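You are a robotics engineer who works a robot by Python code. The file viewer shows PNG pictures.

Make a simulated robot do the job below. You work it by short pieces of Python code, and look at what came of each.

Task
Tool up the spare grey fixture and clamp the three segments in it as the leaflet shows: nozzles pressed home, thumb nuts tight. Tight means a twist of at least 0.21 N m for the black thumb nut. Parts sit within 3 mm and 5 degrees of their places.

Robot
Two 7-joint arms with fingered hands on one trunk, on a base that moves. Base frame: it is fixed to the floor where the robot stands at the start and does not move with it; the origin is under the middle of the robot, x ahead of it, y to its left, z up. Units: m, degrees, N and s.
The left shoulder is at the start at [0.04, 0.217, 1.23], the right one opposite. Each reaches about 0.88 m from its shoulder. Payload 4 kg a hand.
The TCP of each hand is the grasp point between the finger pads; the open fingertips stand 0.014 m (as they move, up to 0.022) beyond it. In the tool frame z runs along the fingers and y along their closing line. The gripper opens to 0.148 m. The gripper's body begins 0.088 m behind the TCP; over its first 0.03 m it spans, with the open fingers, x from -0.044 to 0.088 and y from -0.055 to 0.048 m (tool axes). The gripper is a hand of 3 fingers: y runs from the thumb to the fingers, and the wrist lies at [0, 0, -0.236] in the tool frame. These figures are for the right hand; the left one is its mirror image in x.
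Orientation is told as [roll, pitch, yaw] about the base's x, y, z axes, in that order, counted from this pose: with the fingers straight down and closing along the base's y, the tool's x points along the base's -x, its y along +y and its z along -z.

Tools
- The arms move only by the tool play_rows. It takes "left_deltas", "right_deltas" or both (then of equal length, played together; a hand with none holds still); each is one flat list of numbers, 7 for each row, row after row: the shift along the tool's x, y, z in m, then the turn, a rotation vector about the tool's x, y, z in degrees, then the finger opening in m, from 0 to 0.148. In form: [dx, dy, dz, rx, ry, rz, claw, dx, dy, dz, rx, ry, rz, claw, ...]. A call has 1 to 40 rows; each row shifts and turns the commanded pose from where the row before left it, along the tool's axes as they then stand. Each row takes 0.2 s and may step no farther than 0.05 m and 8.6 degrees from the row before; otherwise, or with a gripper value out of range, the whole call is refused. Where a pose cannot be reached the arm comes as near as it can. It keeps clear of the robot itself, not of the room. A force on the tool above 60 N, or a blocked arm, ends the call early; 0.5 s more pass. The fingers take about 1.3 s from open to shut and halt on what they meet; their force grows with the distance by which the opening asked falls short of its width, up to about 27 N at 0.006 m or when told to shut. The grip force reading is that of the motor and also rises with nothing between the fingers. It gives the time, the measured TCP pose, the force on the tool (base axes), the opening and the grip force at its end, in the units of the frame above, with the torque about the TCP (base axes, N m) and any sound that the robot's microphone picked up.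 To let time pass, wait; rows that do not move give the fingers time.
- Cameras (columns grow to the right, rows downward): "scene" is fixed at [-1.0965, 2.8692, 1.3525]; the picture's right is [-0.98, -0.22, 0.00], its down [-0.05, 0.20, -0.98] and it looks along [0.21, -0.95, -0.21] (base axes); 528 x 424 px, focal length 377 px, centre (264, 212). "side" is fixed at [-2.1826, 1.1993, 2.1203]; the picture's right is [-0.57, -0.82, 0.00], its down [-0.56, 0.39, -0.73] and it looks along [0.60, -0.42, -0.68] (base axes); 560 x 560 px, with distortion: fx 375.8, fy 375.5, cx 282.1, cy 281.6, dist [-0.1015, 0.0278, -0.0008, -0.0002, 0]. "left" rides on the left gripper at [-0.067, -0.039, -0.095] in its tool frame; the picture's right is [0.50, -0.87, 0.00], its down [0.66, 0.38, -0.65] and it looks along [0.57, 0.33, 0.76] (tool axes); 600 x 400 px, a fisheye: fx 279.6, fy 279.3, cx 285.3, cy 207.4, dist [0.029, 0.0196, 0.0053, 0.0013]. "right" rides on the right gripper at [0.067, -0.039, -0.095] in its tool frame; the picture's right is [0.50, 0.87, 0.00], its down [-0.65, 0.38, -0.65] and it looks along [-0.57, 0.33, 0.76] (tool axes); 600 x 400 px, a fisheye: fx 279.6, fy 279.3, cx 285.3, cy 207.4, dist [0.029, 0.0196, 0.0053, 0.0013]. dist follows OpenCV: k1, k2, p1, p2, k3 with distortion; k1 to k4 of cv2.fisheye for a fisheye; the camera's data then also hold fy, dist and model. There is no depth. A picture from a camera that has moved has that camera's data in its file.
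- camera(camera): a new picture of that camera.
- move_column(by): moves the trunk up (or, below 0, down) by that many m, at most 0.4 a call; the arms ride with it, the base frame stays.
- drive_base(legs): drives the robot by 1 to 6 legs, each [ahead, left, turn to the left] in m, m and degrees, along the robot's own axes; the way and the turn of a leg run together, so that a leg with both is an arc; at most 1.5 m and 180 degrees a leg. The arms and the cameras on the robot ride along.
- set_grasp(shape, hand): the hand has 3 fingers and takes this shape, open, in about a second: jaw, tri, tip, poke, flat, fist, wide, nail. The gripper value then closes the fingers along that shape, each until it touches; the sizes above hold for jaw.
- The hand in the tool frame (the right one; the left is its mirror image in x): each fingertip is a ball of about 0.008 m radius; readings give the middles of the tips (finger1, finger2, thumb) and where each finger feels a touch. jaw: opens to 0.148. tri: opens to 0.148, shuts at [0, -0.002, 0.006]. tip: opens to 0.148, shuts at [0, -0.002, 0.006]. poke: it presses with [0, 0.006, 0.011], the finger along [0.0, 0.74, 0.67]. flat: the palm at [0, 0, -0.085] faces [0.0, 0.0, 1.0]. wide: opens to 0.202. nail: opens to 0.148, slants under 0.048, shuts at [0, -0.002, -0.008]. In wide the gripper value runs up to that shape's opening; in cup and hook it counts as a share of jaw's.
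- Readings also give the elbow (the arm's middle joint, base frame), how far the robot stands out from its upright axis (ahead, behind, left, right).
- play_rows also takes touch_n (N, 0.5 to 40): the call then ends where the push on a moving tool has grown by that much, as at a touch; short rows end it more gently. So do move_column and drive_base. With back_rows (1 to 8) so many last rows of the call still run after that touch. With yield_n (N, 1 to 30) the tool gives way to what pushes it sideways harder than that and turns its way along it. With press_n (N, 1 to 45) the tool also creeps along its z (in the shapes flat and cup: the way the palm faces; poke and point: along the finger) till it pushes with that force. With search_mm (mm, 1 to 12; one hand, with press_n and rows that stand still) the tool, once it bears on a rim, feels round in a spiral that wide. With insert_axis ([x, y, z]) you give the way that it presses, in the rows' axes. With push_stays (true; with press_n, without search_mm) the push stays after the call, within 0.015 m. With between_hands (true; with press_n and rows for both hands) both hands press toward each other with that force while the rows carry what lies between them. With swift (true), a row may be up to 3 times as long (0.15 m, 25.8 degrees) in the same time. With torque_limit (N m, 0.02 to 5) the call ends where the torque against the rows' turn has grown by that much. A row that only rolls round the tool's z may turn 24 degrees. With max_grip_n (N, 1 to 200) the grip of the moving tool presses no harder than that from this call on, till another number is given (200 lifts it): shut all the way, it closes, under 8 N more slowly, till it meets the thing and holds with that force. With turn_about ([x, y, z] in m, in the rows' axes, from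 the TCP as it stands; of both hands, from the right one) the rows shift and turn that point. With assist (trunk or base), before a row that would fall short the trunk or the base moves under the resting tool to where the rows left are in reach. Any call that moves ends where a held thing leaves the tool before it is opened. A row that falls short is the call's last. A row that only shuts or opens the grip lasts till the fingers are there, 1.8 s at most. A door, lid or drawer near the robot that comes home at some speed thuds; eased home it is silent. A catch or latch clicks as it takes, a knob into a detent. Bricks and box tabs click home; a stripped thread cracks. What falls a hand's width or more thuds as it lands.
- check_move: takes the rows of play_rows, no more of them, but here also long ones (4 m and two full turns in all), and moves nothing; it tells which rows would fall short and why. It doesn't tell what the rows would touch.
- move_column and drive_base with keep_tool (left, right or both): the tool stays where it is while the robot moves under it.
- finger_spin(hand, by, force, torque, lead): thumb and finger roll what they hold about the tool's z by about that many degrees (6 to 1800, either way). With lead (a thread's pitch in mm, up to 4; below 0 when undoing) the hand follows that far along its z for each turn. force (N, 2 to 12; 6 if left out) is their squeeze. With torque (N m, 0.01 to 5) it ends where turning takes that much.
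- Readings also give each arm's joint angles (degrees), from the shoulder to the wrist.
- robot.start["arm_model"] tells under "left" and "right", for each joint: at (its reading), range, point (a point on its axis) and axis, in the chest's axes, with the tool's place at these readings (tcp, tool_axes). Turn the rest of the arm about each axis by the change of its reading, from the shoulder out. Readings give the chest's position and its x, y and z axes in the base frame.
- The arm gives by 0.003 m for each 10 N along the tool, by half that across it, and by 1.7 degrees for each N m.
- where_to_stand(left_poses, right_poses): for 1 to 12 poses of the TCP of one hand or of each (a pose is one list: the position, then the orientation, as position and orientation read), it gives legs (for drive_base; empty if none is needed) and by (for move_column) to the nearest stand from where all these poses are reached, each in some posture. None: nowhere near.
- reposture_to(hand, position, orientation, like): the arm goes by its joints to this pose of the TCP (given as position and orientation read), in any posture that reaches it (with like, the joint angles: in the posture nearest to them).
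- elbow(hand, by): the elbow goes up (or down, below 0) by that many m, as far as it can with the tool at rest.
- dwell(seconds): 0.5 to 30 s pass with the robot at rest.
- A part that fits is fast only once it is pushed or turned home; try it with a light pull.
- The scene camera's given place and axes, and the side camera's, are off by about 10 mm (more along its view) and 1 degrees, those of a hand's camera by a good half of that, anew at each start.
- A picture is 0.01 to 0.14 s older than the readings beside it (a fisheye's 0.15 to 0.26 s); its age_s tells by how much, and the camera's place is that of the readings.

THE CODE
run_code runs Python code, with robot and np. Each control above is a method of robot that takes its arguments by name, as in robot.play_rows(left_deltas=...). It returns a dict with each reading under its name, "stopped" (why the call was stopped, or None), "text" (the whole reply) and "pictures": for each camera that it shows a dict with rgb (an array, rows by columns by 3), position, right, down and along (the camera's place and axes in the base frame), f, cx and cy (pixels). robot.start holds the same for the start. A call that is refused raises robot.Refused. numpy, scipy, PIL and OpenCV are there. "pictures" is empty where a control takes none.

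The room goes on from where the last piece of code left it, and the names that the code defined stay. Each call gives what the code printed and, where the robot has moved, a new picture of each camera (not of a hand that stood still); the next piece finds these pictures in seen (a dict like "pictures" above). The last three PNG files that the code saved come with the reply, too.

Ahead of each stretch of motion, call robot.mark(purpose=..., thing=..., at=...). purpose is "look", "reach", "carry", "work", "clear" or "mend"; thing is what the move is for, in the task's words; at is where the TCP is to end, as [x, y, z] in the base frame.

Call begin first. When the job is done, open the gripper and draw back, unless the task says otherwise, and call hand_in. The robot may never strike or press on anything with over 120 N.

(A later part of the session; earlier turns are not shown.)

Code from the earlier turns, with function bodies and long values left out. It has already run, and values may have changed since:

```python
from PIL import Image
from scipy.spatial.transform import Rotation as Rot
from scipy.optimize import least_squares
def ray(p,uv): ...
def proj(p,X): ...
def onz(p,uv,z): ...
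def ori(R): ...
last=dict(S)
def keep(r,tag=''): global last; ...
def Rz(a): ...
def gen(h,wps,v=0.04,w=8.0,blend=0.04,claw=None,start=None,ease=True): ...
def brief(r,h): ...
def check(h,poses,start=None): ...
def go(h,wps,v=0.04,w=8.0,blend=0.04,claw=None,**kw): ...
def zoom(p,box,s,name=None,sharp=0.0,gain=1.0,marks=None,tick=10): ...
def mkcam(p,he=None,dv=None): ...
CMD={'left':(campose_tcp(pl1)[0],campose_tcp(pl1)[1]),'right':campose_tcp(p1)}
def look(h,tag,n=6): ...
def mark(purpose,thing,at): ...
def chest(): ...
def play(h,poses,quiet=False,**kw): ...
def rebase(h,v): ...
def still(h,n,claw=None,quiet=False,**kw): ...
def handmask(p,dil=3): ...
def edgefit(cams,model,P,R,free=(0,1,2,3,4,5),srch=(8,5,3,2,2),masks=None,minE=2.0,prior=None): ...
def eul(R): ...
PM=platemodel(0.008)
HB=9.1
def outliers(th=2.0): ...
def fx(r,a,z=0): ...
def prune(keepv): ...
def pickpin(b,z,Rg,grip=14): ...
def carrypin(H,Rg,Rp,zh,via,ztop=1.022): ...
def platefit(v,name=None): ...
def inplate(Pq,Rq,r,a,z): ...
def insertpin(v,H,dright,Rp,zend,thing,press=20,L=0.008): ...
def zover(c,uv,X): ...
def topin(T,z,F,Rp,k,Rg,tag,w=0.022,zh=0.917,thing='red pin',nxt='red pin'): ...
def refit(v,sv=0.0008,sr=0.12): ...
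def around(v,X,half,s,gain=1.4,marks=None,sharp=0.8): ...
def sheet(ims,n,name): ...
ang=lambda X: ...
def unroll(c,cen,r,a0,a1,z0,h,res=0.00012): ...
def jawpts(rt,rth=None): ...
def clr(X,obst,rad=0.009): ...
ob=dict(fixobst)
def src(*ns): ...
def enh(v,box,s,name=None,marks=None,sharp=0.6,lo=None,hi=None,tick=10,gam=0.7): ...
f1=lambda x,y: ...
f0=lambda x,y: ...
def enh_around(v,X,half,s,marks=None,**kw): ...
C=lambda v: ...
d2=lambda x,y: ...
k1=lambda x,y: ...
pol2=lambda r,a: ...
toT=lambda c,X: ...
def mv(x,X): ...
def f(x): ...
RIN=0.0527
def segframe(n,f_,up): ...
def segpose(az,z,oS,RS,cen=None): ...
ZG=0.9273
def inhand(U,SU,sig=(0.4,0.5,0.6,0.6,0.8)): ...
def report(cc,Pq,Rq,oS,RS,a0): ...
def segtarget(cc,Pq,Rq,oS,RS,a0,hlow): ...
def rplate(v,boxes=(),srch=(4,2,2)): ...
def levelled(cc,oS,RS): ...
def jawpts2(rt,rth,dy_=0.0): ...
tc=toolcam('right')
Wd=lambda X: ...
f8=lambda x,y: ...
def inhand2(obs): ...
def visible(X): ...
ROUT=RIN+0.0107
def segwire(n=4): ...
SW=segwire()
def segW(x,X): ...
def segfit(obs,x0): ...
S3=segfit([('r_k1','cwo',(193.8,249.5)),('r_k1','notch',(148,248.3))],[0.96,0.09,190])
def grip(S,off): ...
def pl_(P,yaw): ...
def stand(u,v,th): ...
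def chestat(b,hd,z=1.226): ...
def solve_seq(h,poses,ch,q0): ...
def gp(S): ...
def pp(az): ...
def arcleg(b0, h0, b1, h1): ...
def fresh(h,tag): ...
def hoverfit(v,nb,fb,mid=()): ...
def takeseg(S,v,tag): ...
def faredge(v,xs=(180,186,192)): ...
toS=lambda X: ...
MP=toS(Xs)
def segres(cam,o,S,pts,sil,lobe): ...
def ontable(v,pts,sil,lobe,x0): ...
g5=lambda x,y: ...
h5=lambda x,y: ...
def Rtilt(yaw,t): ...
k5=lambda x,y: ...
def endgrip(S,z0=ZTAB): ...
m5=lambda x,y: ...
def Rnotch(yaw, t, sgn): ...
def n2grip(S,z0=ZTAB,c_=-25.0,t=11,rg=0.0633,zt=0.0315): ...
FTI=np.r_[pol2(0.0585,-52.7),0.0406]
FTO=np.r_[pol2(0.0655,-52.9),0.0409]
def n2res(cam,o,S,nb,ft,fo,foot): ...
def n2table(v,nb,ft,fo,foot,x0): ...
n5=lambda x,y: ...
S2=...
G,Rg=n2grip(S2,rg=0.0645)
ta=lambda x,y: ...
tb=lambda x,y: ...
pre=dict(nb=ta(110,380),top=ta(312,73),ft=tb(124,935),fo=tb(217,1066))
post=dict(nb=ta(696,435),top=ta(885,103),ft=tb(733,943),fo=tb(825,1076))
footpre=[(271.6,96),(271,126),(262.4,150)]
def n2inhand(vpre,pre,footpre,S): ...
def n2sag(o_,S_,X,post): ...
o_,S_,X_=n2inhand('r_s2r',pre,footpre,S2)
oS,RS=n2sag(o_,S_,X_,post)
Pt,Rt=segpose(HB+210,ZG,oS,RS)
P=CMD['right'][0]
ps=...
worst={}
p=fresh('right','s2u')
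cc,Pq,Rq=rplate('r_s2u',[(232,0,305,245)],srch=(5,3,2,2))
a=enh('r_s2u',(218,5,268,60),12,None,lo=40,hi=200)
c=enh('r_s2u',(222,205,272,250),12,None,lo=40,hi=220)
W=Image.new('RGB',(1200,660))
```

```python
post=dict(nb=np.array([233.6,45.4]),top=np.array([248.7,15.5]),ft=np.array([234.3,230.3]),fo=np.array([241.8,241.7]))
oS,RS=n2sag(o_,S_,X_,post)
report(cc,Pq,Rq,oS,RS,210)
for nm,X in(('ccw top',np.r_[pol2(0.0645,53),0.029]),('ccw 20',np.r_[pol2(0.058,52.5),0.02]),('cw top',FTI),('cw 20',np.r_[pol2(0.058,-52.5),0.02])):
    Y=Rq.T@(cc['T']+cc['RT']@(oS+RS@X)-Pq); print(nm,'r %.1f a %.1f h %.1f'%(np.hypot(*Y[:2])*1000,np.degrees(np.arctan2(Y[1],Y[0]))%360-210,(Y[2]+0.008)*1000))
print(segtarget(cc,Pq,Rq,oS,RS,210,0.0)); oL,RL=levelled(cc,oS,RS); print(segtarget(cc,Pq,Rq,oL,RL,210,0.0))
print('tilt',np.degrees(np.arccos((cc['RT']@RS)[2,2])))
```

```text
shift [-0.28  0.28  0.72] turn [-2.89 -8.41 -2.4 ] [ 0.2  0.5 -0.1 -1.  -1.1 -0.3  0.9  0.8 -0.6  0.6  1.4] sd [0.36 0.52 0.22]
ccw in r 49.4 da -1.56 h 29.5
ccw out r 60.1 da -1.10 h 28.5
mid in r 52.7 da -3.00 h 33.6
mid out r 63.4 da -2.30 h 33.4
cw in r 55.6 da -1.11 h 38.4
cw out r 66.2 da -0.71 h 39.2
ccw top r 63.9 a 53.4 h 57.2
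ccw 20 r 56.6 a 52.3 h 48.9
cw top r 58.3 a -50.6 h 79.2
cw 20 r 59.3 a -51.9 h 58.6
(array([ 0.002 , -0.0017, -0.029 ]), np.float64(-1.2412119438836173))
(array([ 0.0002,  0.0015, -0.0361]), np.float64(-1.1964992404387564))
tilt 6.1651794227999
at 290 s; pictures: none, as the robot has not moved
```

```python
def segcmd(cc,Pq,Rq,oS,RS,a0,h_):
    """command that levels the held segment over its place, foot h_ over the floor"""
    R=Rq@Rz(a0)@RS.T; T=Pq+[0,0,-0.008+h_]-R@oS
    P,Rc_=CMD['right']; return P+(T-cc['T']),R@cc['RT'].T@Rc_
P1,R1=segcmd(cc,Pq,Rq,oS,RS,210,0.031); print(P1-CMD['right'][0],ori(R1))
mark('carry','segment',P1-[0,0,0.031])
go('right',[(P1,R1)],v=0.003,w=2.2)
p=fresh('right','s2v')
cc,Pq,Rq=rplate('r_s2v',[(228,0,305,245)],srch=(4,2,2))
a=enh('r_s2v',(218,5,268,60),12,None,lo=40,hi=200)
c=enh('r_s2v',(222,205,272,250),12,None,lo=40,hi=220)
W=Image.new('RGB',(1200,660)); W.paste(a,(0,0)); W.paste(c,(600,0)); W.save('a.png'); print(last['right_fingertips'])
```

```text
[-0.0001  0.0019 -0.0053] [ -3.3221  19.3939 101.89  ]
t=291.6 right pos=[0.4922, 0.46, 0.9981] ori=[-3.7, 19.1, 102.2] F=[0.2, -0.2, -3.5] T=[0.05, 0.1, -0.02] w=0.0129 g=27.2 | stopped: None | J [97.1, 34.7, -98.9, 123.5, -117.6, 121.2, 97.2] 
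   right_touch: [-, -, [0.0002, -0.0098, 0.0048]] 
   right joints allow a turn about the tool's z of: [100.0, -270.0]
 look s2v cam-cmd mm [ 0.24 -2.88  1.63] deg [ 0.43 -0.16  0.52] | read-cmd [-1.76 -1.39  2.2 ] [ 0.24 -0.22  0.5 ]
plate [ 0.1  0.6 -0.2] [0.   0.   8.96] (82, 113, 0.31)
[[0.0039, 0.0042, 0.0017], [-0.0027, 0.0052, 0.0027], [0.0002, -0.015, 0.0051]]
at 292 s; pictures: scene, right, side, a.png
```

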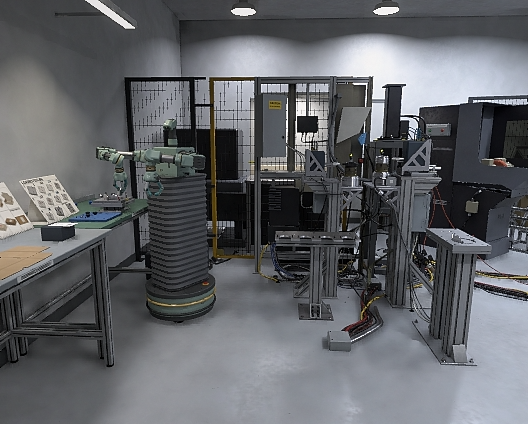

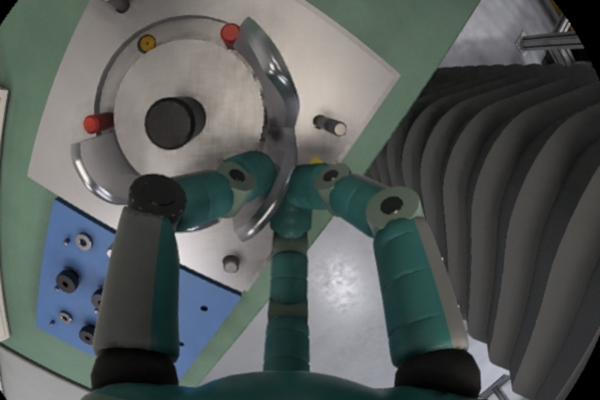

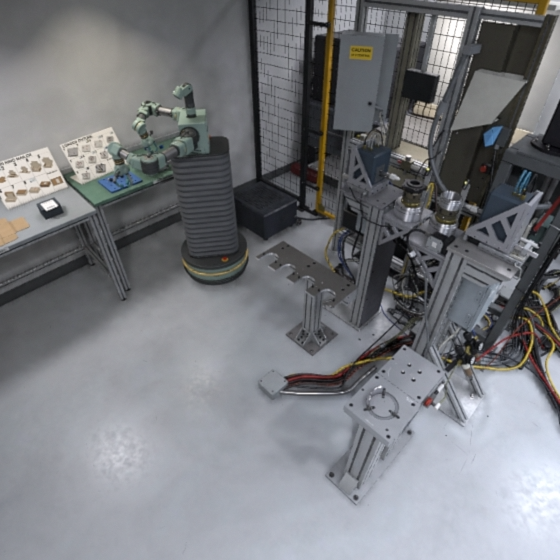

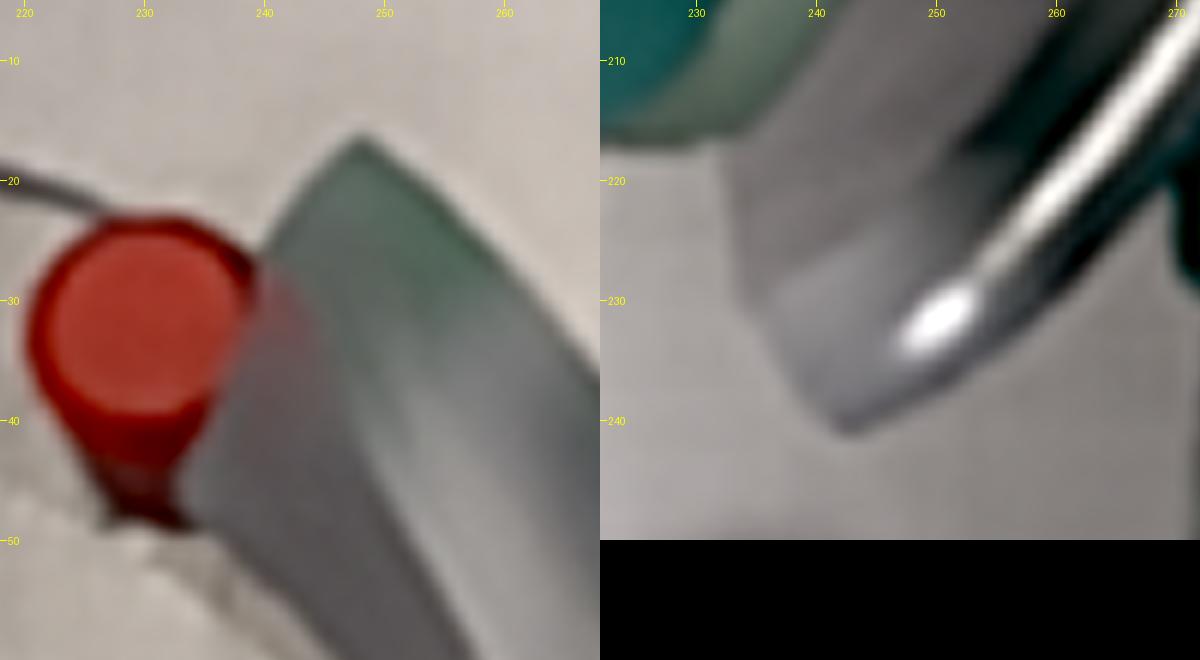

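```python
post=dict(nb=np.array([232.6,46.2]),top=np.array([248.0,15.9]),ft=np.array([234.5,230.6]),fo=np.array([242.2,241.7]))
oS,RS=n2sag(o_,S_,X_,post)
report(cc,Pq,Rq,oS,RS,210)
pl_pol=lambda X:(lambda Y:(round(float(np.hypot(*Y[:2]))*1000,1),round(float(np.degrees(np.arctan2(Y[1],Y[0]))%360),1),round(float(Y[2]+0.008)*1000,1)))(Rq.T@(X-Pq))
print('pin top',pl_pol(onz(cc,(218+143/12,5+322/12),Pq[2]-0.008+0.026)))
pinC=[Pq+Rq@np.r_[pol2(0.058,270)+pol2(0.00575,a),-0.008+0.025] for a in range(0,360,15)]
footW=[cc['T']+cc['RT']@(oS+RS@np.r_[pol2(r_,52.5),0]) for r_ in np.linspace(RIN,ROUT,5)]
enh('r_s2v',(205,5,315,160),8,'a.png',lo=30,hi=200,marks=proj(cc,np.array(pinC+footW+[cc['T']+cc['RT']@(oS+RS@np.r_[pol2(RIN-0.0005,a),0]) for a in np.linspace(52.5,-52.5,30)])))
P1,R1=segcmd(cc,Pq,Rq,oS,RS,210,0.0); print(P1-CMD['right'][0],ori(R1),ori(CMD['right'][1]))
```

```text
shift [-0.21  0.24  0.8 ] turn [-2.62 -9.19 -2.52] [ 0.2  0.4 -0.1 -0.9 -0.9 -0.7  0.8  1.3 -0.4  0.5  1.6] sd [0.36 0.52 0.22]
ccw in r 52.0 da 0.04 h 31.3
ccw out r 62.7 da 0.15 h 31.2
mid in r 52.7 da -0.34 h 31.4
mid out r 63.4 da -0.16 h 31.3
cw in r 53.5 da 0.10 h 32.0
cw out r 64.2 da 0.20 h 32.0
pin top (58.1, 270.2, 26.0)
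[ 0.0006  0.0006 -0.0316] [ -2.9258  20.1062 101.3274] [ -3.3221  19.3939 101.89  ]
at 292 s; pictures: a.png
```

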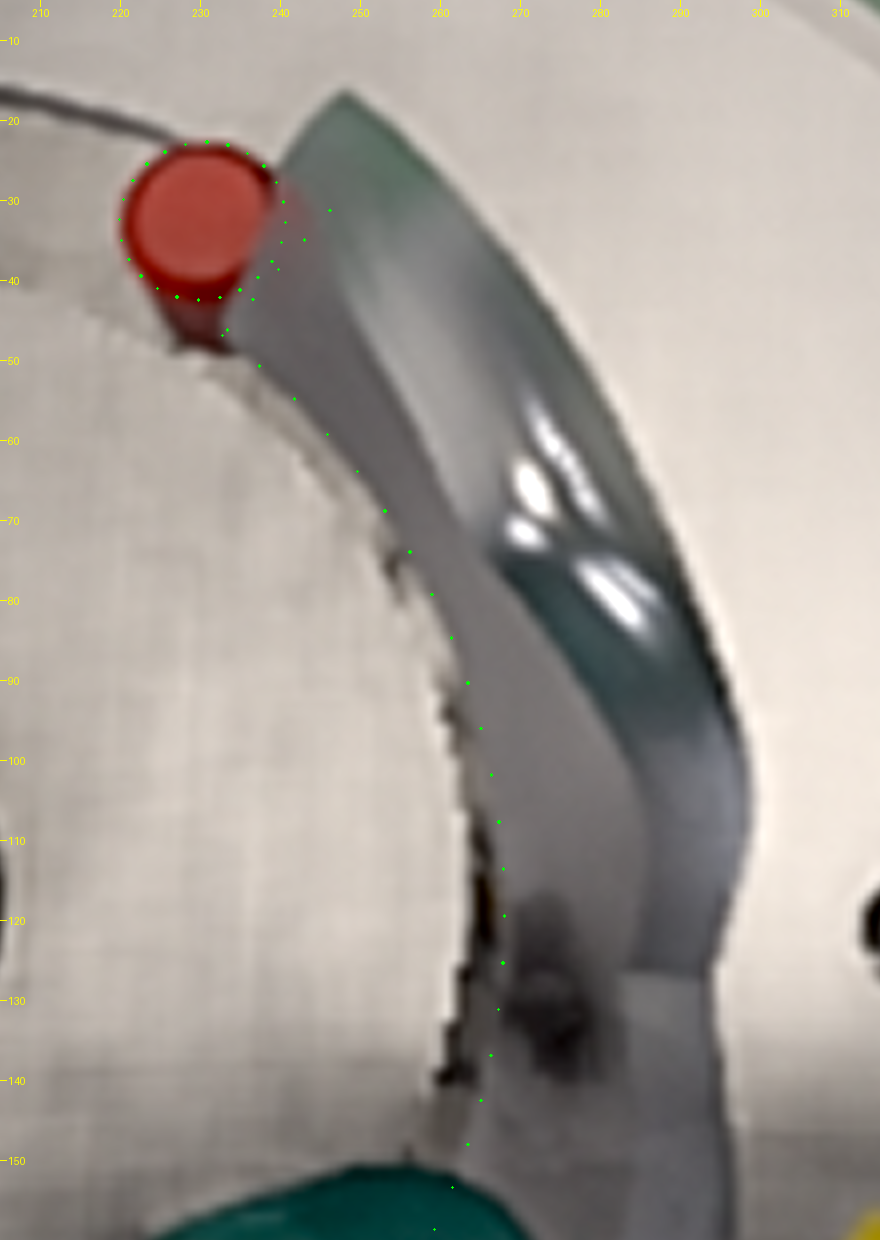

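```python
mark('carry','segment',P1)
ps=[(P1+[0,0,h_],R1,0.0) for h_ in(0.030,0.0275,0.024,0.020,0.016,0.012,0.008,0.0045,0.002,0.0005,-0.001)]
r=play('right',ps,touch_n=7)
r=still('right',2)
p=look('right','s2w')
cc,Pq,Rq=rplate('r_s2w',[(225,0,305,245)],srch=(4,2,2))
report(cc,Pq,Rq,oS,RS,210)
enh('r_s2w',(150,0,400,260),5,'a.png',lo=20,hi=220,marks=[post[k] for k in post])
```

```text
t=294.6 right pos=[0.4931, 0.4611, 0.9671] ori=[-3.4, 19.9, 101.4] F=[0.1, 0.8, 1.4] T=[0.01, 0.05, 0.02] w=0.0129 g=27.1 | stopped: None | J [93.4, 34.2, -100.8, 121.8, -120.1, 119.1, 98.4] 
   right_touch: [-, -, [-0.0003, -0.01, 0.0046]] 
   right joints allow a turn about the tool's z of: [100.0, -280.0]
t=295.1 right pos=[0.493, 0.461, 0.9671] ori=[-3.5, 19.9, 101.4] F=[-0.8, 0.7, 1.3] T=[0.04, 0.03, 0.01] w=0.0129 g=27.0 | stopped: None | J [93.4, 34.2, -100.8, 121.9, -120.2, 119.1, 98.4] 
   right_mean force: [-0.32, 1.17, 1.89] 
   right_touch: [-, -, [0.0, -0.01, 0.0049]] 
   right joints allow a turn about the tool's z of: [100.0, -280.0]
 look s2w cam-cmd mm [-1.28 -2.96  2.43] deg [ 0.21 -0.47  0.26] | read-cmd [-1.76 -1.14  3.86] [ 0.31 -0.49  0.27]
plate [-0.9 -1.   0.4] [0.   0.   8.98] (87, 120, 0.26)
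ccw in r 52.2 da -0.01 h 0.8
ccw out r 62.9 da -0.06 h 0.8
mid in r 52.2 da -0.55 h 0.6
mid out r 62.9 da -0.50 h 0.5
cw in r 52.6 da -0.87 h 0.4
cw out r 63.3 da -0.77 h 0.4
at 295 s; pictures: scene, right, side, a.png
```

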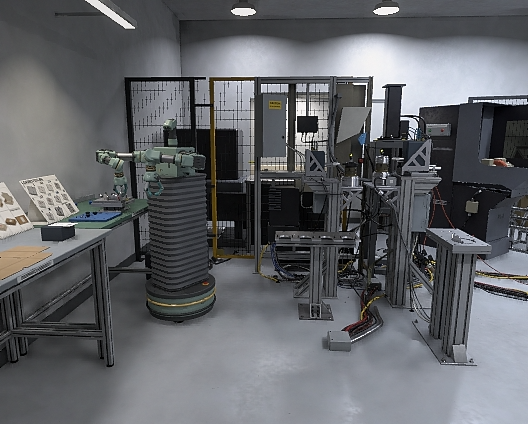

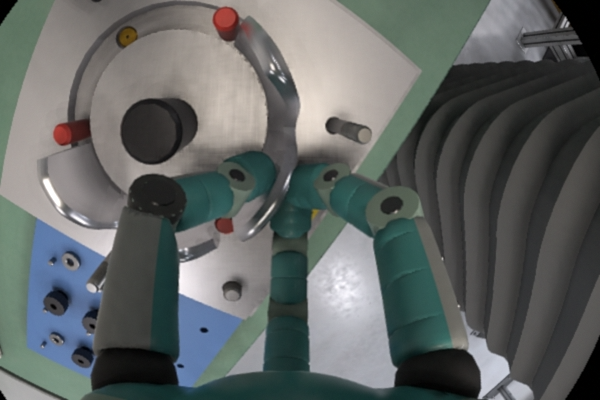

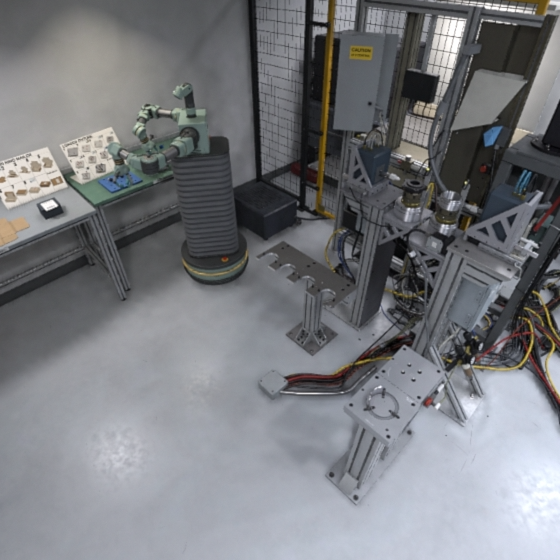

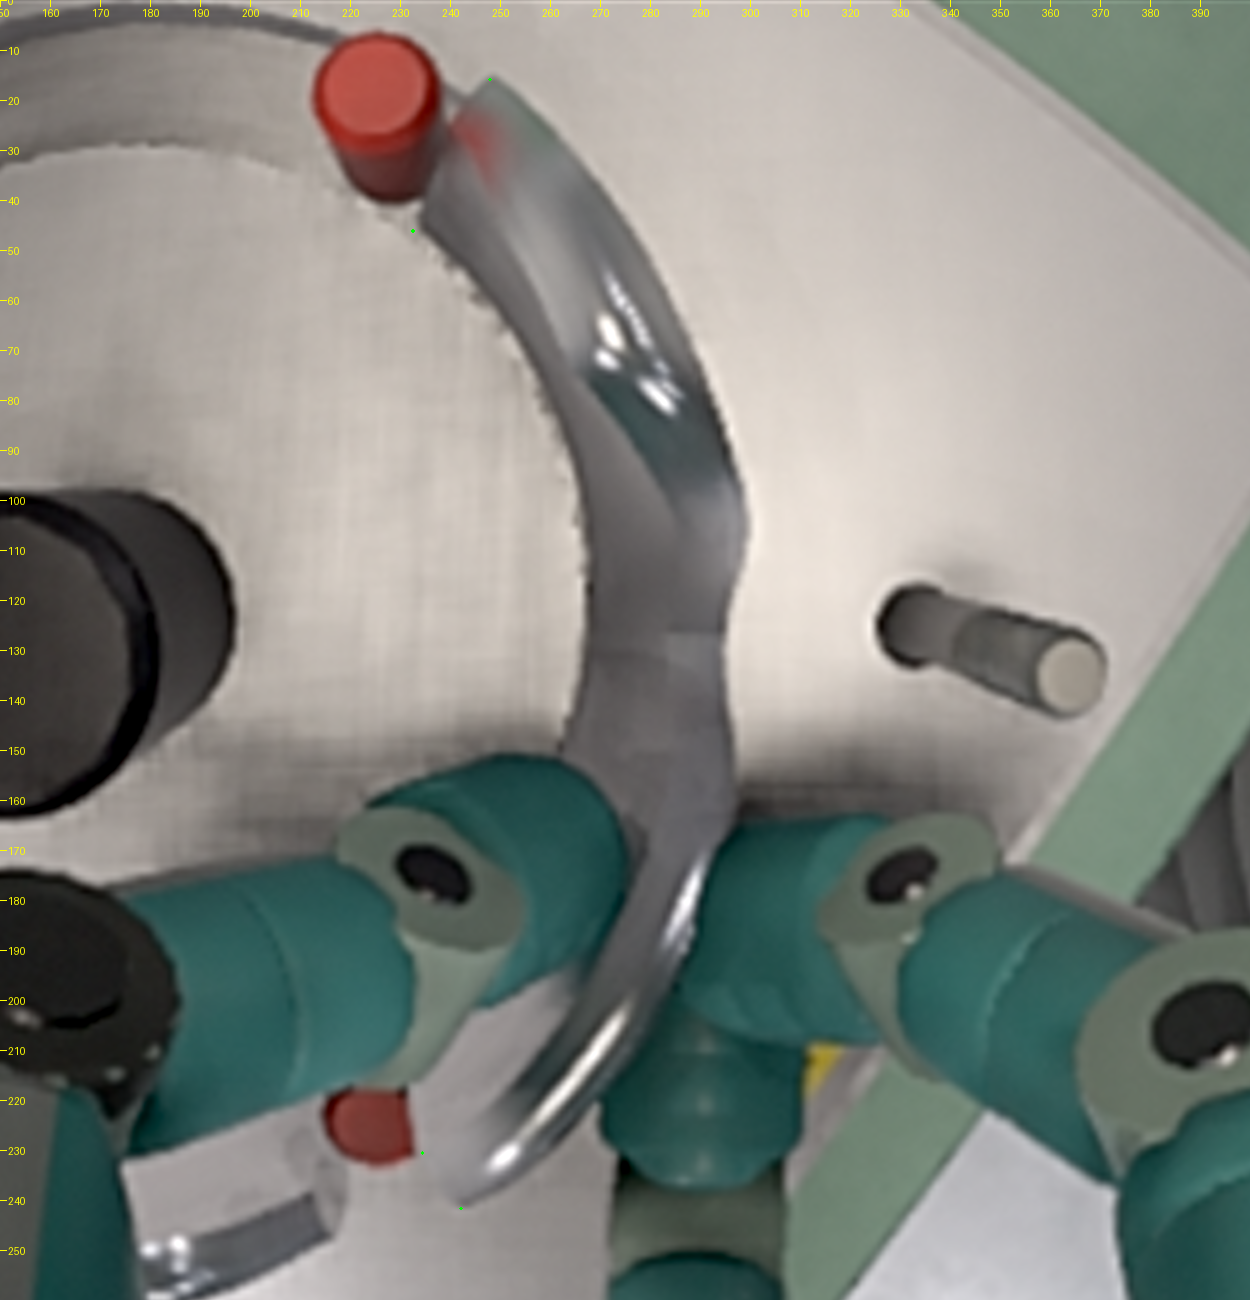

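```python
def letgo_seg(w=0.0195):
    P,R=CMD['right']
    mark('clear','segment',(P[0],P[1],1.02))
    play('right',[(P+[0,0,0.0010],R,w),(P+[0,0,0.0016],R,w),(P+[0,0,0.0016],R,w)])
    P=CMD['right'][0]
    return P,R,[(P+[0,0,dz],R,w) for dz in(0.003,0.010,0.022)]
P,R,ps=letgo_seg()
G,Rg=n2grip(S3,c_=-24.0,t=12,rg=0.0645); print(G,ori(Rg))
ps+=gen('right',[((P[0],P[1],1.035),R,0.0195),((0.70,0.29,1.03),Rg,0.034),(G+[0,0,0.09],Rg,0.034),(G+[0,0,0.034],Rg,0.034)],v=0.04,blend=[0.025,0.08,0.04],start=ps[-1][:2])
mark('reach','segment',G)
play('right',ps)
p=fresh('right','s3a'); c=mkcam(p)
enh('r_s3a',(180,0,440,220),5,'a.png',marks=proj(c,segW(S3,SW)))
```

```text
t=296.9 right pos=[0.4927, 0.4607, 0.9672] ori=[-3.5, 20.1, 101.4] F=[0.7, -0.1, 0.5] T=[0.02, -0.01, 0.05] w=0.0193 g=0.0 | stopped: None | J [93.4, 34.1, -100.8, 121.9, -120.1, 119.2, 98.5] 
   right joints allow a turn about the tool's z of: [100.0, -280.0]
[0.9176 0.0912 0.8866] [  0.      12.     115.3652]
t=302.3 right pos=[0.916, 0.0917, 0.9203] ori=[-0.1, 11.6, 115.6] F=[0.0, 0.0, -0.1] T=[-0.01, -0.01, -0.02] w=0.0356 g=0.1 | stopped: None | J [106.9, 104.4, -113.5, 85.7, -137.5, 104.7, -11.6] 
   right joints allow a turn about the tool's z of: [200.0, -170.0]
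 look s3a cam-cmd mm [ 0.05  0.08 -1.65] deg [0.42 0.11 0.22] | read-cmd [-1.3   0.85 -0.18] [0.4  0.08 0.16]
at 303 s; pictures: scene, right, side, a.png
```

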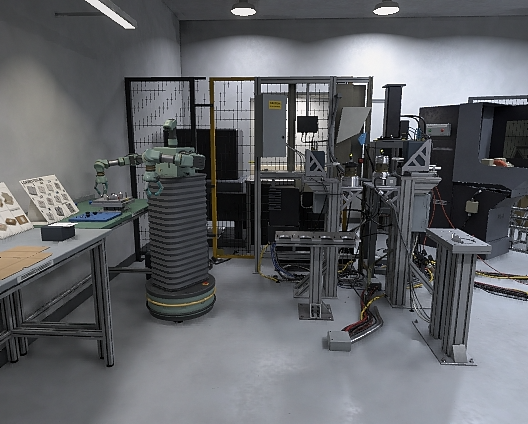

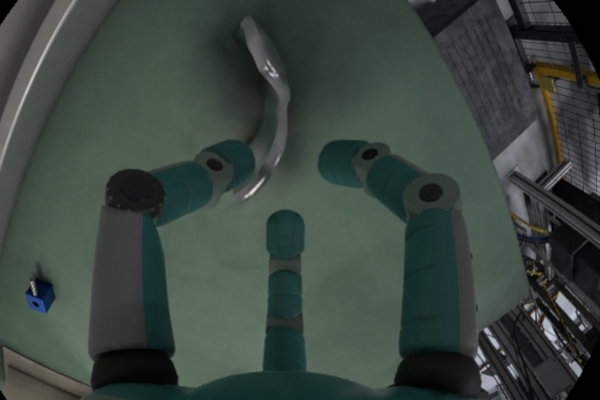

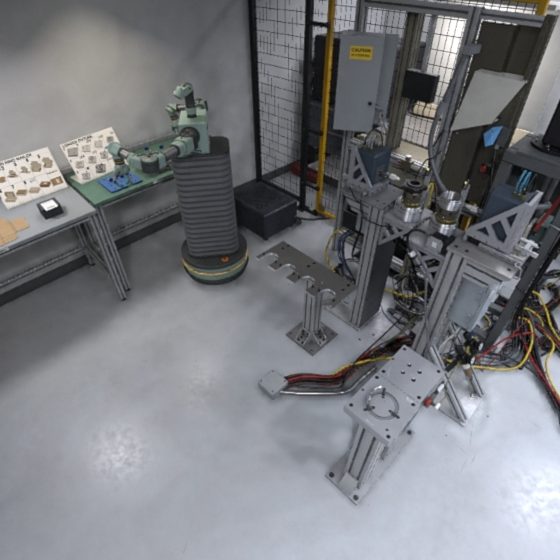

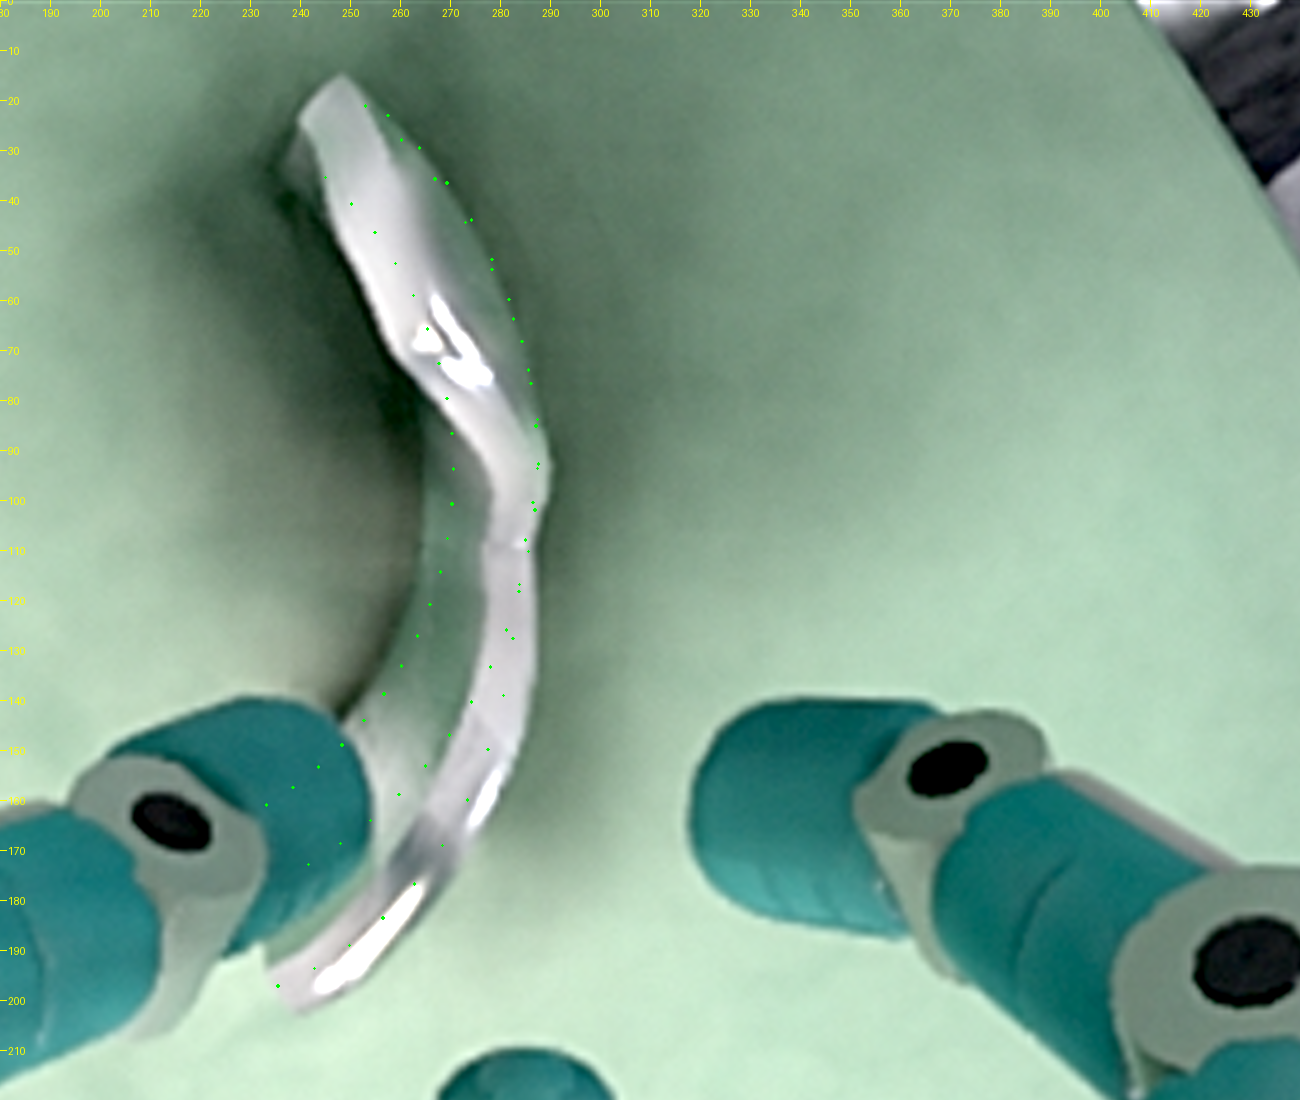

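```python
S3,_,_=n2table('r_s3a',n5(283,170),n5(266,967),n5(300,1014),[n5(422,450),n5(422,550),n5(400,635),n5(350,712)],S3)
G,Rg=n2grip(S3,c_=-24.0,t=12,rg=0.0648)
T0=rebase('right','r_s3a')['T']; print(T0,G)
mark('reach','segment',G)
go('right',[((G[0],G[1],0.910),Rg),(G,Rg)],v=0.012,w=4,blend=[0.008],quiet=True)
r=still('right',1,claw=0.0); print(r['right_fingertips'])
r=still('right',2); print(r['right_fingertips'])
look('right','s3b')
assert 0.009<r['right_gripper_width']<0.02
mark('carry','segment',G+[0,0,0.015])
play('right',[(G+[0,0,dz],Rg,0.0) for dz in(0.001,0.004,0.008,0.012,0.015)])
fresh('right','s3c'); print(last['right_fingertips'],last['right_touch'],last['right_mean force'])
sheet([enh('r_s3b',(200,0,330,250),5,None),enh('r_s3c',(200,0,330,250),5,None)],2,'b.png')
def ends(v1,v2,name):
    a=enh(v1,(228,0,278,55),12,None); b=enh(v2,(228,0,278,55),12,None)
    c=enh(v1,(222,205,272,250),12,None); d=enh(v2,(222,205,272,250),12,None)
    W=Image.new('RGB',(1200,1200)); W.paste(a,(0,0)); W.paste(b,(600,0)); W.paste(c,(0,660)); W.paste(d,(600,660)); W.save(name)
ends('r_s3b','r_s3c','a.png')
```

```text
[  0.9782   0.1187 230.5661  -0.0001] [ 0.2  0.1  0.4  0.6  0.5  0.1  1.1 -0.6 -1.7 -0.  -0.1]
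[0.9172 0.0914 0.9201] [0.9197 0.0907 0.8866]
t=305.8 right pos=[0.9209, 0.0904, 0.8868] ori=[-0.2, 11.8, 118.9] F=[-0.2, -0.6, -0.3] T=[0.01, 0.01, 0.02] w=0.0127 g=26.6 | stopped: None | J [109.1, 103.2, -123.9, 83.2, -131.8, 92.5, -8.6] 
   right_mean force: [-0.09, -0.13, 0.3] 
   right_touch: [[0.0017, 0.0031, 0.0031], [-0.0029, 0.0018, 0.0044], [0.0002, -0.0098, 0.0058]] 
   right joints allow a turn about the tool's z of: [200.0, -170.0]
[[0.005, 0.0052, 0.0024], [-0.0058, 0.0047, 0.0037], [-0.0005, -0.0146, 0.0055]]
t=306.3 right pos=[0.9214, 0.091, 0.8871] ori=[-0.3, 11.7, 118.9] F=[-0.5, 0.5, 0.1] T=[0.03, -0.03, -0.02] w=0.0135 g=27.0 | stopped: None | J [109.1, 103.2, -123.9, 83.2, -131.8, 92.5, -8.6] 
   right_mean force: [-0.02, -0.19, 0.16] 
   right_touch: [[0.0029, 0.0016, 0.0039], [-0.0036, 0.0013, 0.0039], [0.0002, -0.0097, 0.0051]] 
   right joints allow a turn about the tool's z of: [200.0, -170.0]
[[0.005, 0.0052, 0.0024], [-0.0058, 0.0047, 0.0037], [-0.0001, -0.0134, 0.0047]]
 look s3b cam-cmd mm [ 1.5   0.16 -0.95] deg [ 0.42 -0.07  0.41] | read-cmd [1.66 0.32 0.52] [ 0.4  -0.11  0.4 ]
t=307.7 right pos=[0.9202, 0.0899, 0.902] ori=[-0.2, 11.6, 118.9] F=[-0.3, 0.1, -3.2] T=[0.02, 0.07, 0.01] w=0.0129 g=26.8 | stopped: None | J [107.6, 103.6, -119.7, 84.0, -133.4, 96.2, -10.6] 
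   right_touch: [-, -, [0.0, -0.0093, 0.0046]] 
   right joints allow a turn about the tool's z of: [200.0, -160.0]
 look s3c cam-cmd mm [ 1.79 -0.81 -1.3 ] deg [0.39 0.09 0.43] | read-cmd [ 0.26 -0.58  0.52] [0.44 0.02 0.37]
[[0.0043, 0.0048, 0.0032], [-0.0058, 0.0047, 0.0037], [-0.0006, -0.0152, 0.0052]] [None, None, [-0.0001, -0.0098, 0.0046]] [0.17, -0.14, -3.24]
at 308 s; pictures: scene, right, side, b.png, a.png
```

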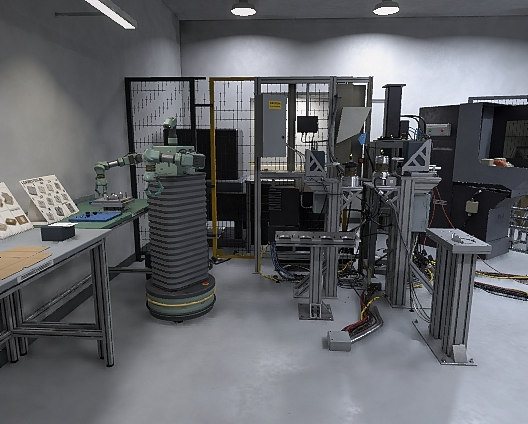

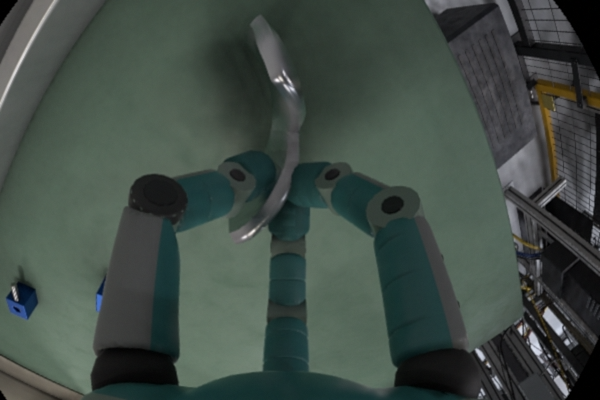

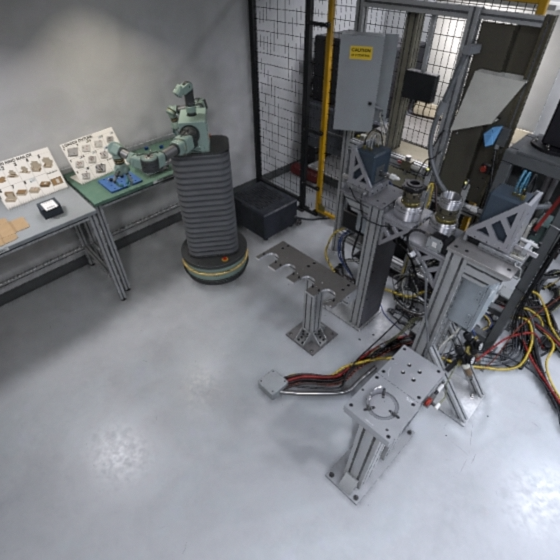

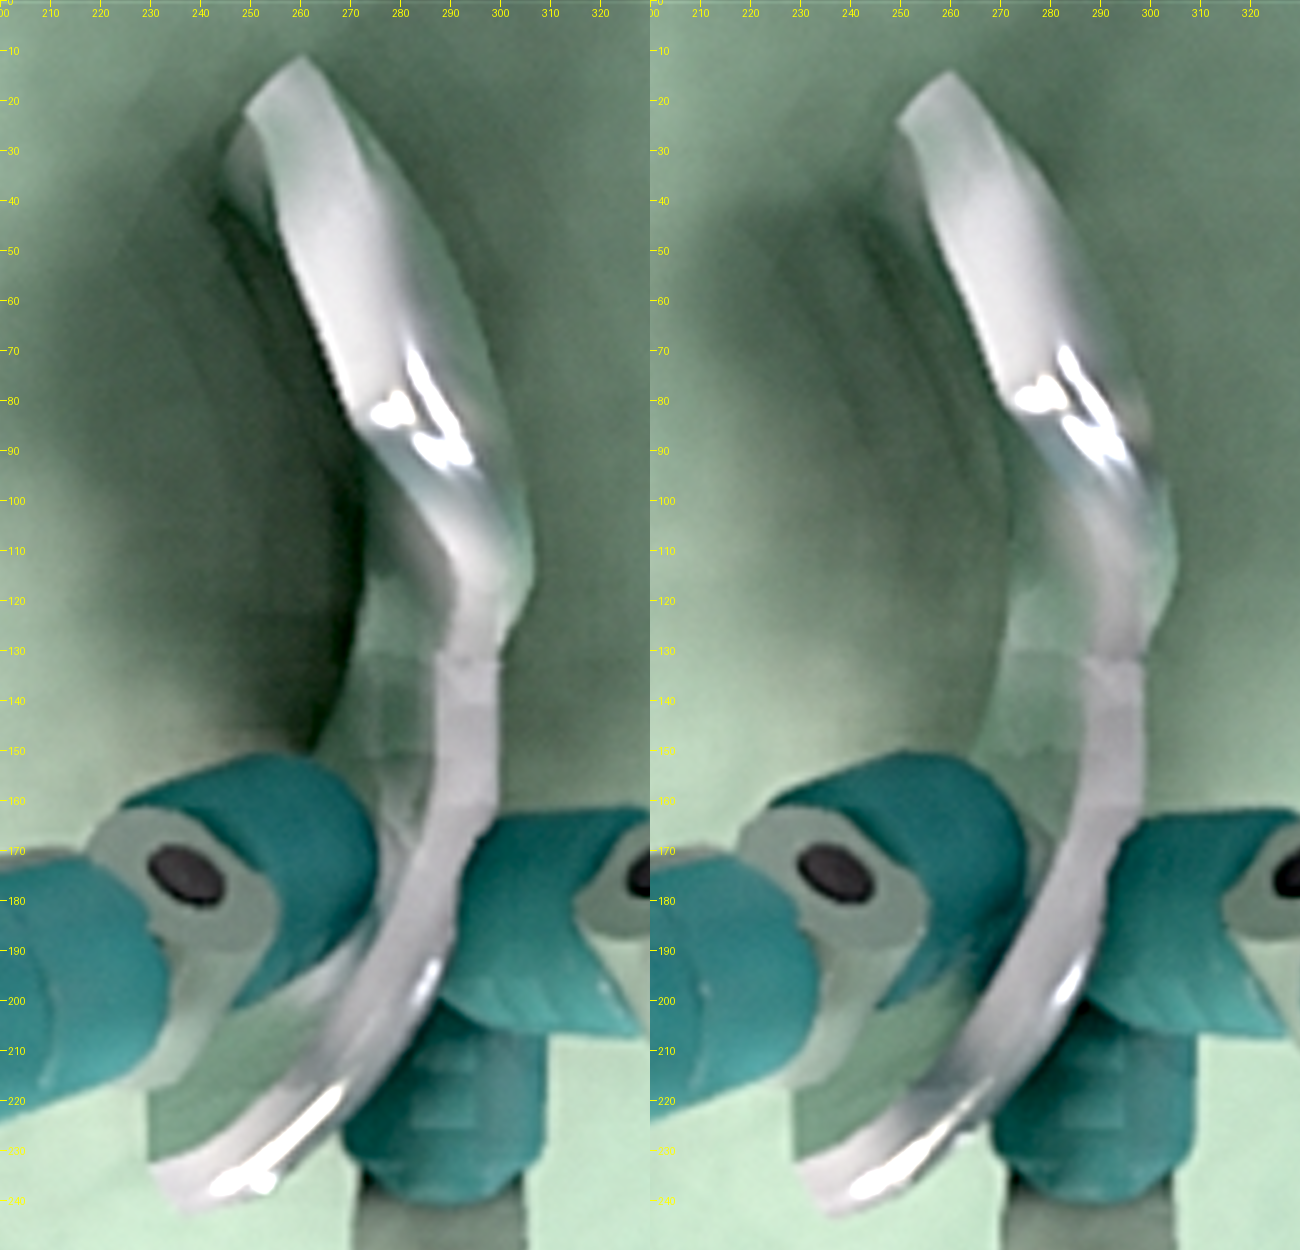

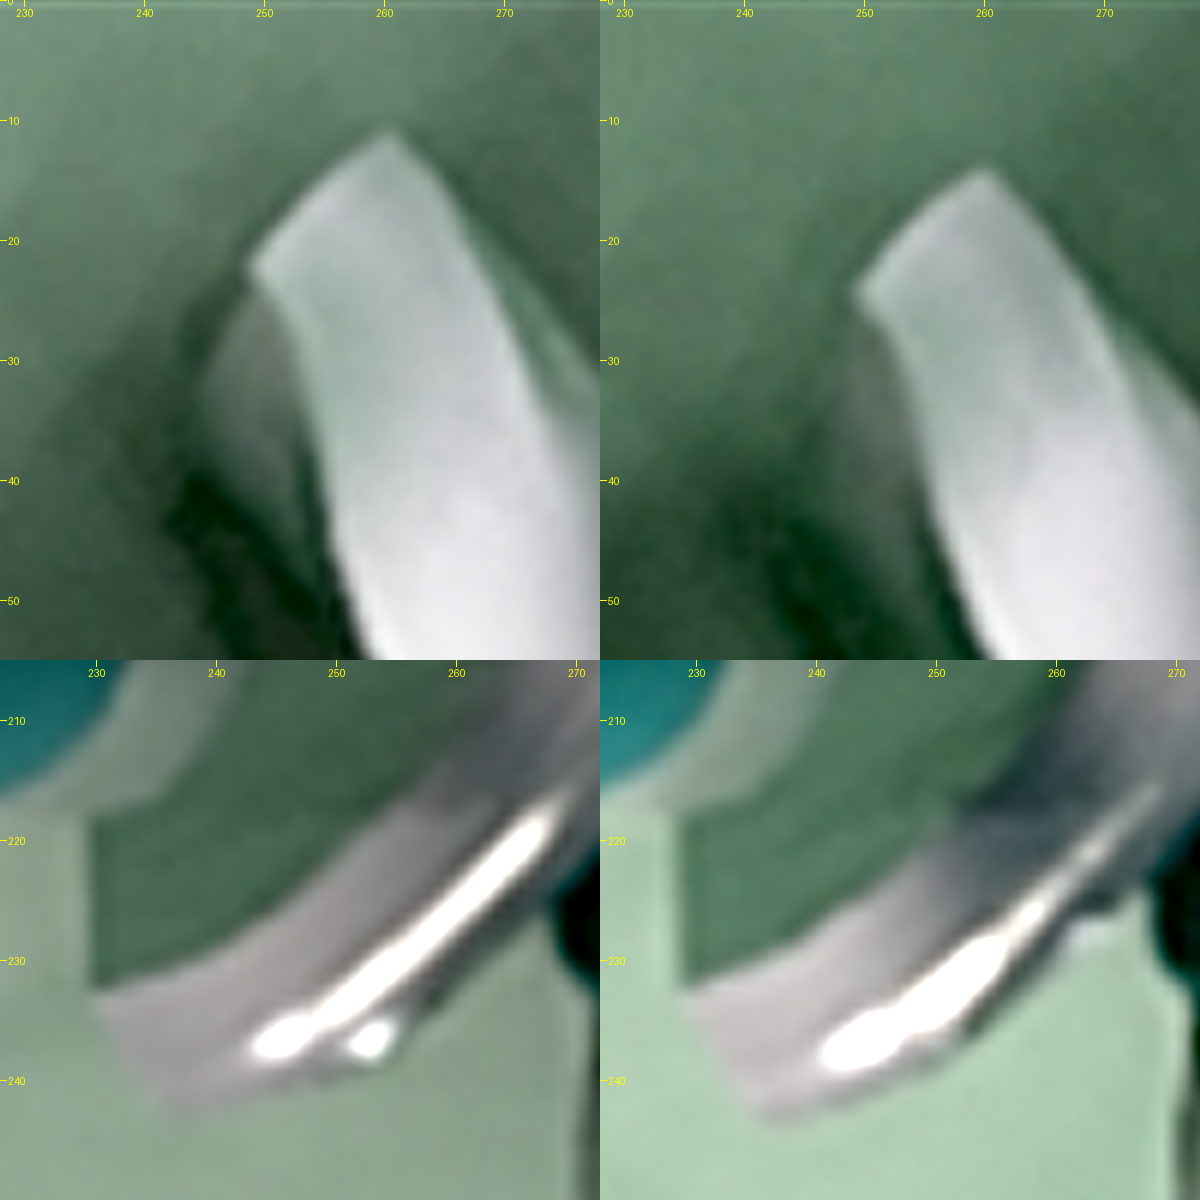

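```python
pre=dict(nb=np.array([243.5,37.5]),top=np.array([260.5,10.6]),ft=np.array([229.5,232.7]),fo=np.array([237,243.2]))
post=dict(nb=np.array([244,42.8]),top=np.array([260,13.6]),ft=np.array([228.8,232.6]),fo=np.array([236.3,243.8]))
o_,S_,X_=n2inhand('r_s3b',pre,[(273,100),(272,122),(269,138),(263,150)],S3)
oS,RS=n2sag(o_,S_,X_,post)
Pt,Rt=segpose(HB+330,ZG,oS,RS); print(Pt,ori(Rt))
for a in((0.0065,0.0145,0.0025),(0.0175,0.0175,0)): print(a,{k:float(round(v*1000,1)) for k,v in clr(Pt+jawpts2(*a)@Rt.T,ob).items() if v<0.03})
P=CMD['right'][0]
ps=gen('right',[((P[0],P[1],0.95),Rg),((P[0]-0.09,P[1]+0.10,1.03),Rz(25)@Rg),((Pt[0],Pt[1],1.04),Rt),(Pt+[0,0,0.037],Rt)],v=0.024,w=4.5,blend=[0.03,0.06,0.02])
print(len(ps)); _=check('right',ps)
Rt2=Rt@Rot.from_euler('y',-7,degrees=True).as_matrix(); print(ori(Rt2))
Rt3=Rt@Rot.from_euler('y',7,degrees=True).as_matrix(); print(ori(Rt3))
for R_ in(Rt,Rt2,Rt3): _=check('right',ps+[(Pt+[0,0,0.02],R_,0.0),(Pt,R_,0.0)])
solve_seq('right',[('hov',Pt+[0,0,0.075],Rt),('st2',Pt,Rt),('a',Pt,Rt2),('b',Pt,Rt3)],chest(),[89,65,-97,143,-146,106,-27])
worst={}
for p_,R_,_c in ps:
    for k,v in clr(p_+(SW@RS.T+oS)@R_.T,ob,rad=0).items(): worst[k]=min(worst.get(k,9),v)
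print({k:round(float(v)*1000) for k,v in worst.items()})
```

```text
[  0.9768   0.12   230.3289  -0.0007] [ 0.6 -0.4  0.3  0.8  0.6  0.5 -0.1  0.1 -1.4 -0.2 -1. ]
shift [-0.   -0.21  0.34] turn [-2.3  -3.62 -0.47] [ 0.1  0.1 -0.  -0.2 -0.   0.2  0.1  0.1 -0.  -0.4  0.7] sd [0.36 0.54 0.2 ]
[0.6025 0.4297 0.9649] [  -2.7214   15.2932 -132.8994]
(0.0065, 0.0145, 0.0025) {'st2': 3.3, 'kn': 9.6, 'pC': 21.6}
(0.0175, 0.0175, 0) {'st2': -5.9, 'kn': 6.8, 'pC': 18.8}
30
every row is in reach
right fingertips at the last pose, as now bent (base frame): [[0.607, 0.428, 1.002], [0.601, 0.421, 0.998], [0.59, 0.439, 1.0]]
[  -2.6528    8.3008 -132.5644]
[  -2.837    22.285  -133.2577]
every row is in reach
right fingertips at the last pose, as now bent (base frame): [[0.607, 0.428, 0.965], [0.601, 0.421, 0.961], [0.59, 0.439, 0.963]]
every row is in reach
right fingertips at the last pose, as now bent (base frame): [[0.607, 0.428, 0.964], [0.601, 0.421, 0.962], [0.59, 0.438, 0.962]]
right hand would fall short: row 31 (row 31: joint 4 at its end (1 is at the shoulder); short by 0.014 m and 6.0 degrees; the last pose is in reach with the trunk moved by 0.1 m; with assist the robot looks for a place from which the rows are in reach)
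right fingertips at the last pose, as now bent (base frame): [[0.608, 0.428, 0.965], [0.601, 0.422, 0.96], [0.591, 0.439, 0.963]]
hov    [ 103   67  -96  142 -131  106  -33] err 0.0 elbow [0.75 0.17 1.26]
st2    [  88   67  -98  142 -144   99  -28] err 0.0 elbow [0.75 0.17 1.22]
a      [  89   67  -96  136 -134   99  -34] err 0.0 elbow [0.75 0.17 1.22]
b      [  51   63  -54  144 -164  124  -47] err 8.6 elbow [0.74 0.16 1.13]
{'st1': 79, 'st2': 19, 'st3': 78, 'kn': 39, 'pA': 11, 'pB': 94, 'pC': 11}
at 308 s; pictures: scene, side
```

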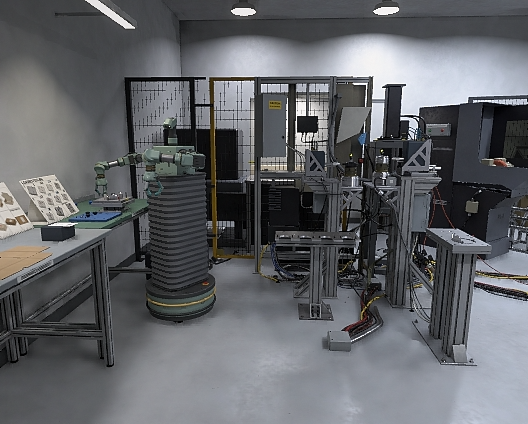

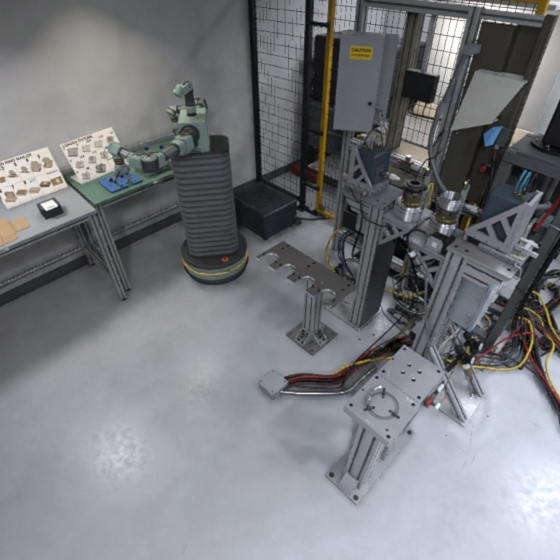

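```python
mark('carry','segment',Pt)
z0=last['chest position'][2]; p0=np.array(last['right_position'])
r=keep(robot.move_column(by=0.09)); brief(r,'right'); dz=r['chest position'][2]-z0; print(dz,np.array(r['right_position'])-p0)
for h in('left','right'): CMD[h]=(CMD[h][0]+[0,0,0.09],CMD[h][1])
P=CMD['right'][0]
ps=gen('right',[((P[0]-0.10,P[1]+0.11,1.035),Rz(35)@Rg),((Pt[0],Pt[1],1.04),Rt),(Pt+[0,0,0.037],Rt)],v=0.024,w=4.5,blend=[0.06,0.02])
rr=check('right',ps); assert 'every row is in reach' in rr['text']
play('right',ps)
p=fresh('right','s3d'); print(last['right_fingertips'])
cc,Pq,Rq=rplate('r_s3d',[(225,0,308,245)],srch=(5,3,2,2))
zoom(p,(60,0,480,280),3.4,'b.png',0.5,gain=1.3,marks=np.r_[proj(cc,PM[0]@Rq.T+Pq),[post[k] for k in post]])
ends('r_s3c','r_s3d','a.png')
```

```text
t=310.0 right pos=[0.9205, 0.0913, 0.9915] ori=[-0.2, 11.5, 118.9] F=[0.2, -0.6, -4.0] T=[0.03, 0.06, 0.0] w=0.0129 g=26.8 | stopped: None | J [108.6, 103.9, -119.6, 84.3, -134.4, 97.6, -11.3] 
   right_touch: [-, -, [-0.0002, -0.0099, 0.0049]]
0.08589999999999987 [0.0005 0.0012 0.0894]
every row is in reach
right fingertips at the last pose, as now bent (base frame): [[0.608, 0.428, 1.002], [0.601, 0.421, 0.998], [0.59, 0.439, 1.0]]
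t=316.0 right pos=[0.6009, 0.4281, 1.0044] ori=[-2.9, 15.7, -132.6] F=[0.5, -0.2, -3.8] T=[-0.07, -0.01, 0.01] w=0.0128 g=26.8 | stopped: None | J [92.3, 66.3, -116.0, 140.7, -150.3, 86.6, -18.0] 
   right_touch: [-, -, [0.0006, -0.01, 0.0052]] 
   right joints allow a turn about the tool's z of: [220.0, -170.0]
 look s3d cam-cmd mm [-0.6  -1.33  1.16] deg [ 0.33 -0.09  0.34] | read-cmd [-1.59 -1.57  2.55] [ 0.42 -0.15  0.35]
[[0.0043, 0.0048, 0.0032], [-0.0058, 0.0052, 0.0034], [0.0003, -0.0139, 0.0048]]
plate [ 3.1 -0.3  0.3] [0.   0.   9.07] (66, 123, 0.54)
at 316 s; pictures: scene, right, left, side, b.png, a.png
```

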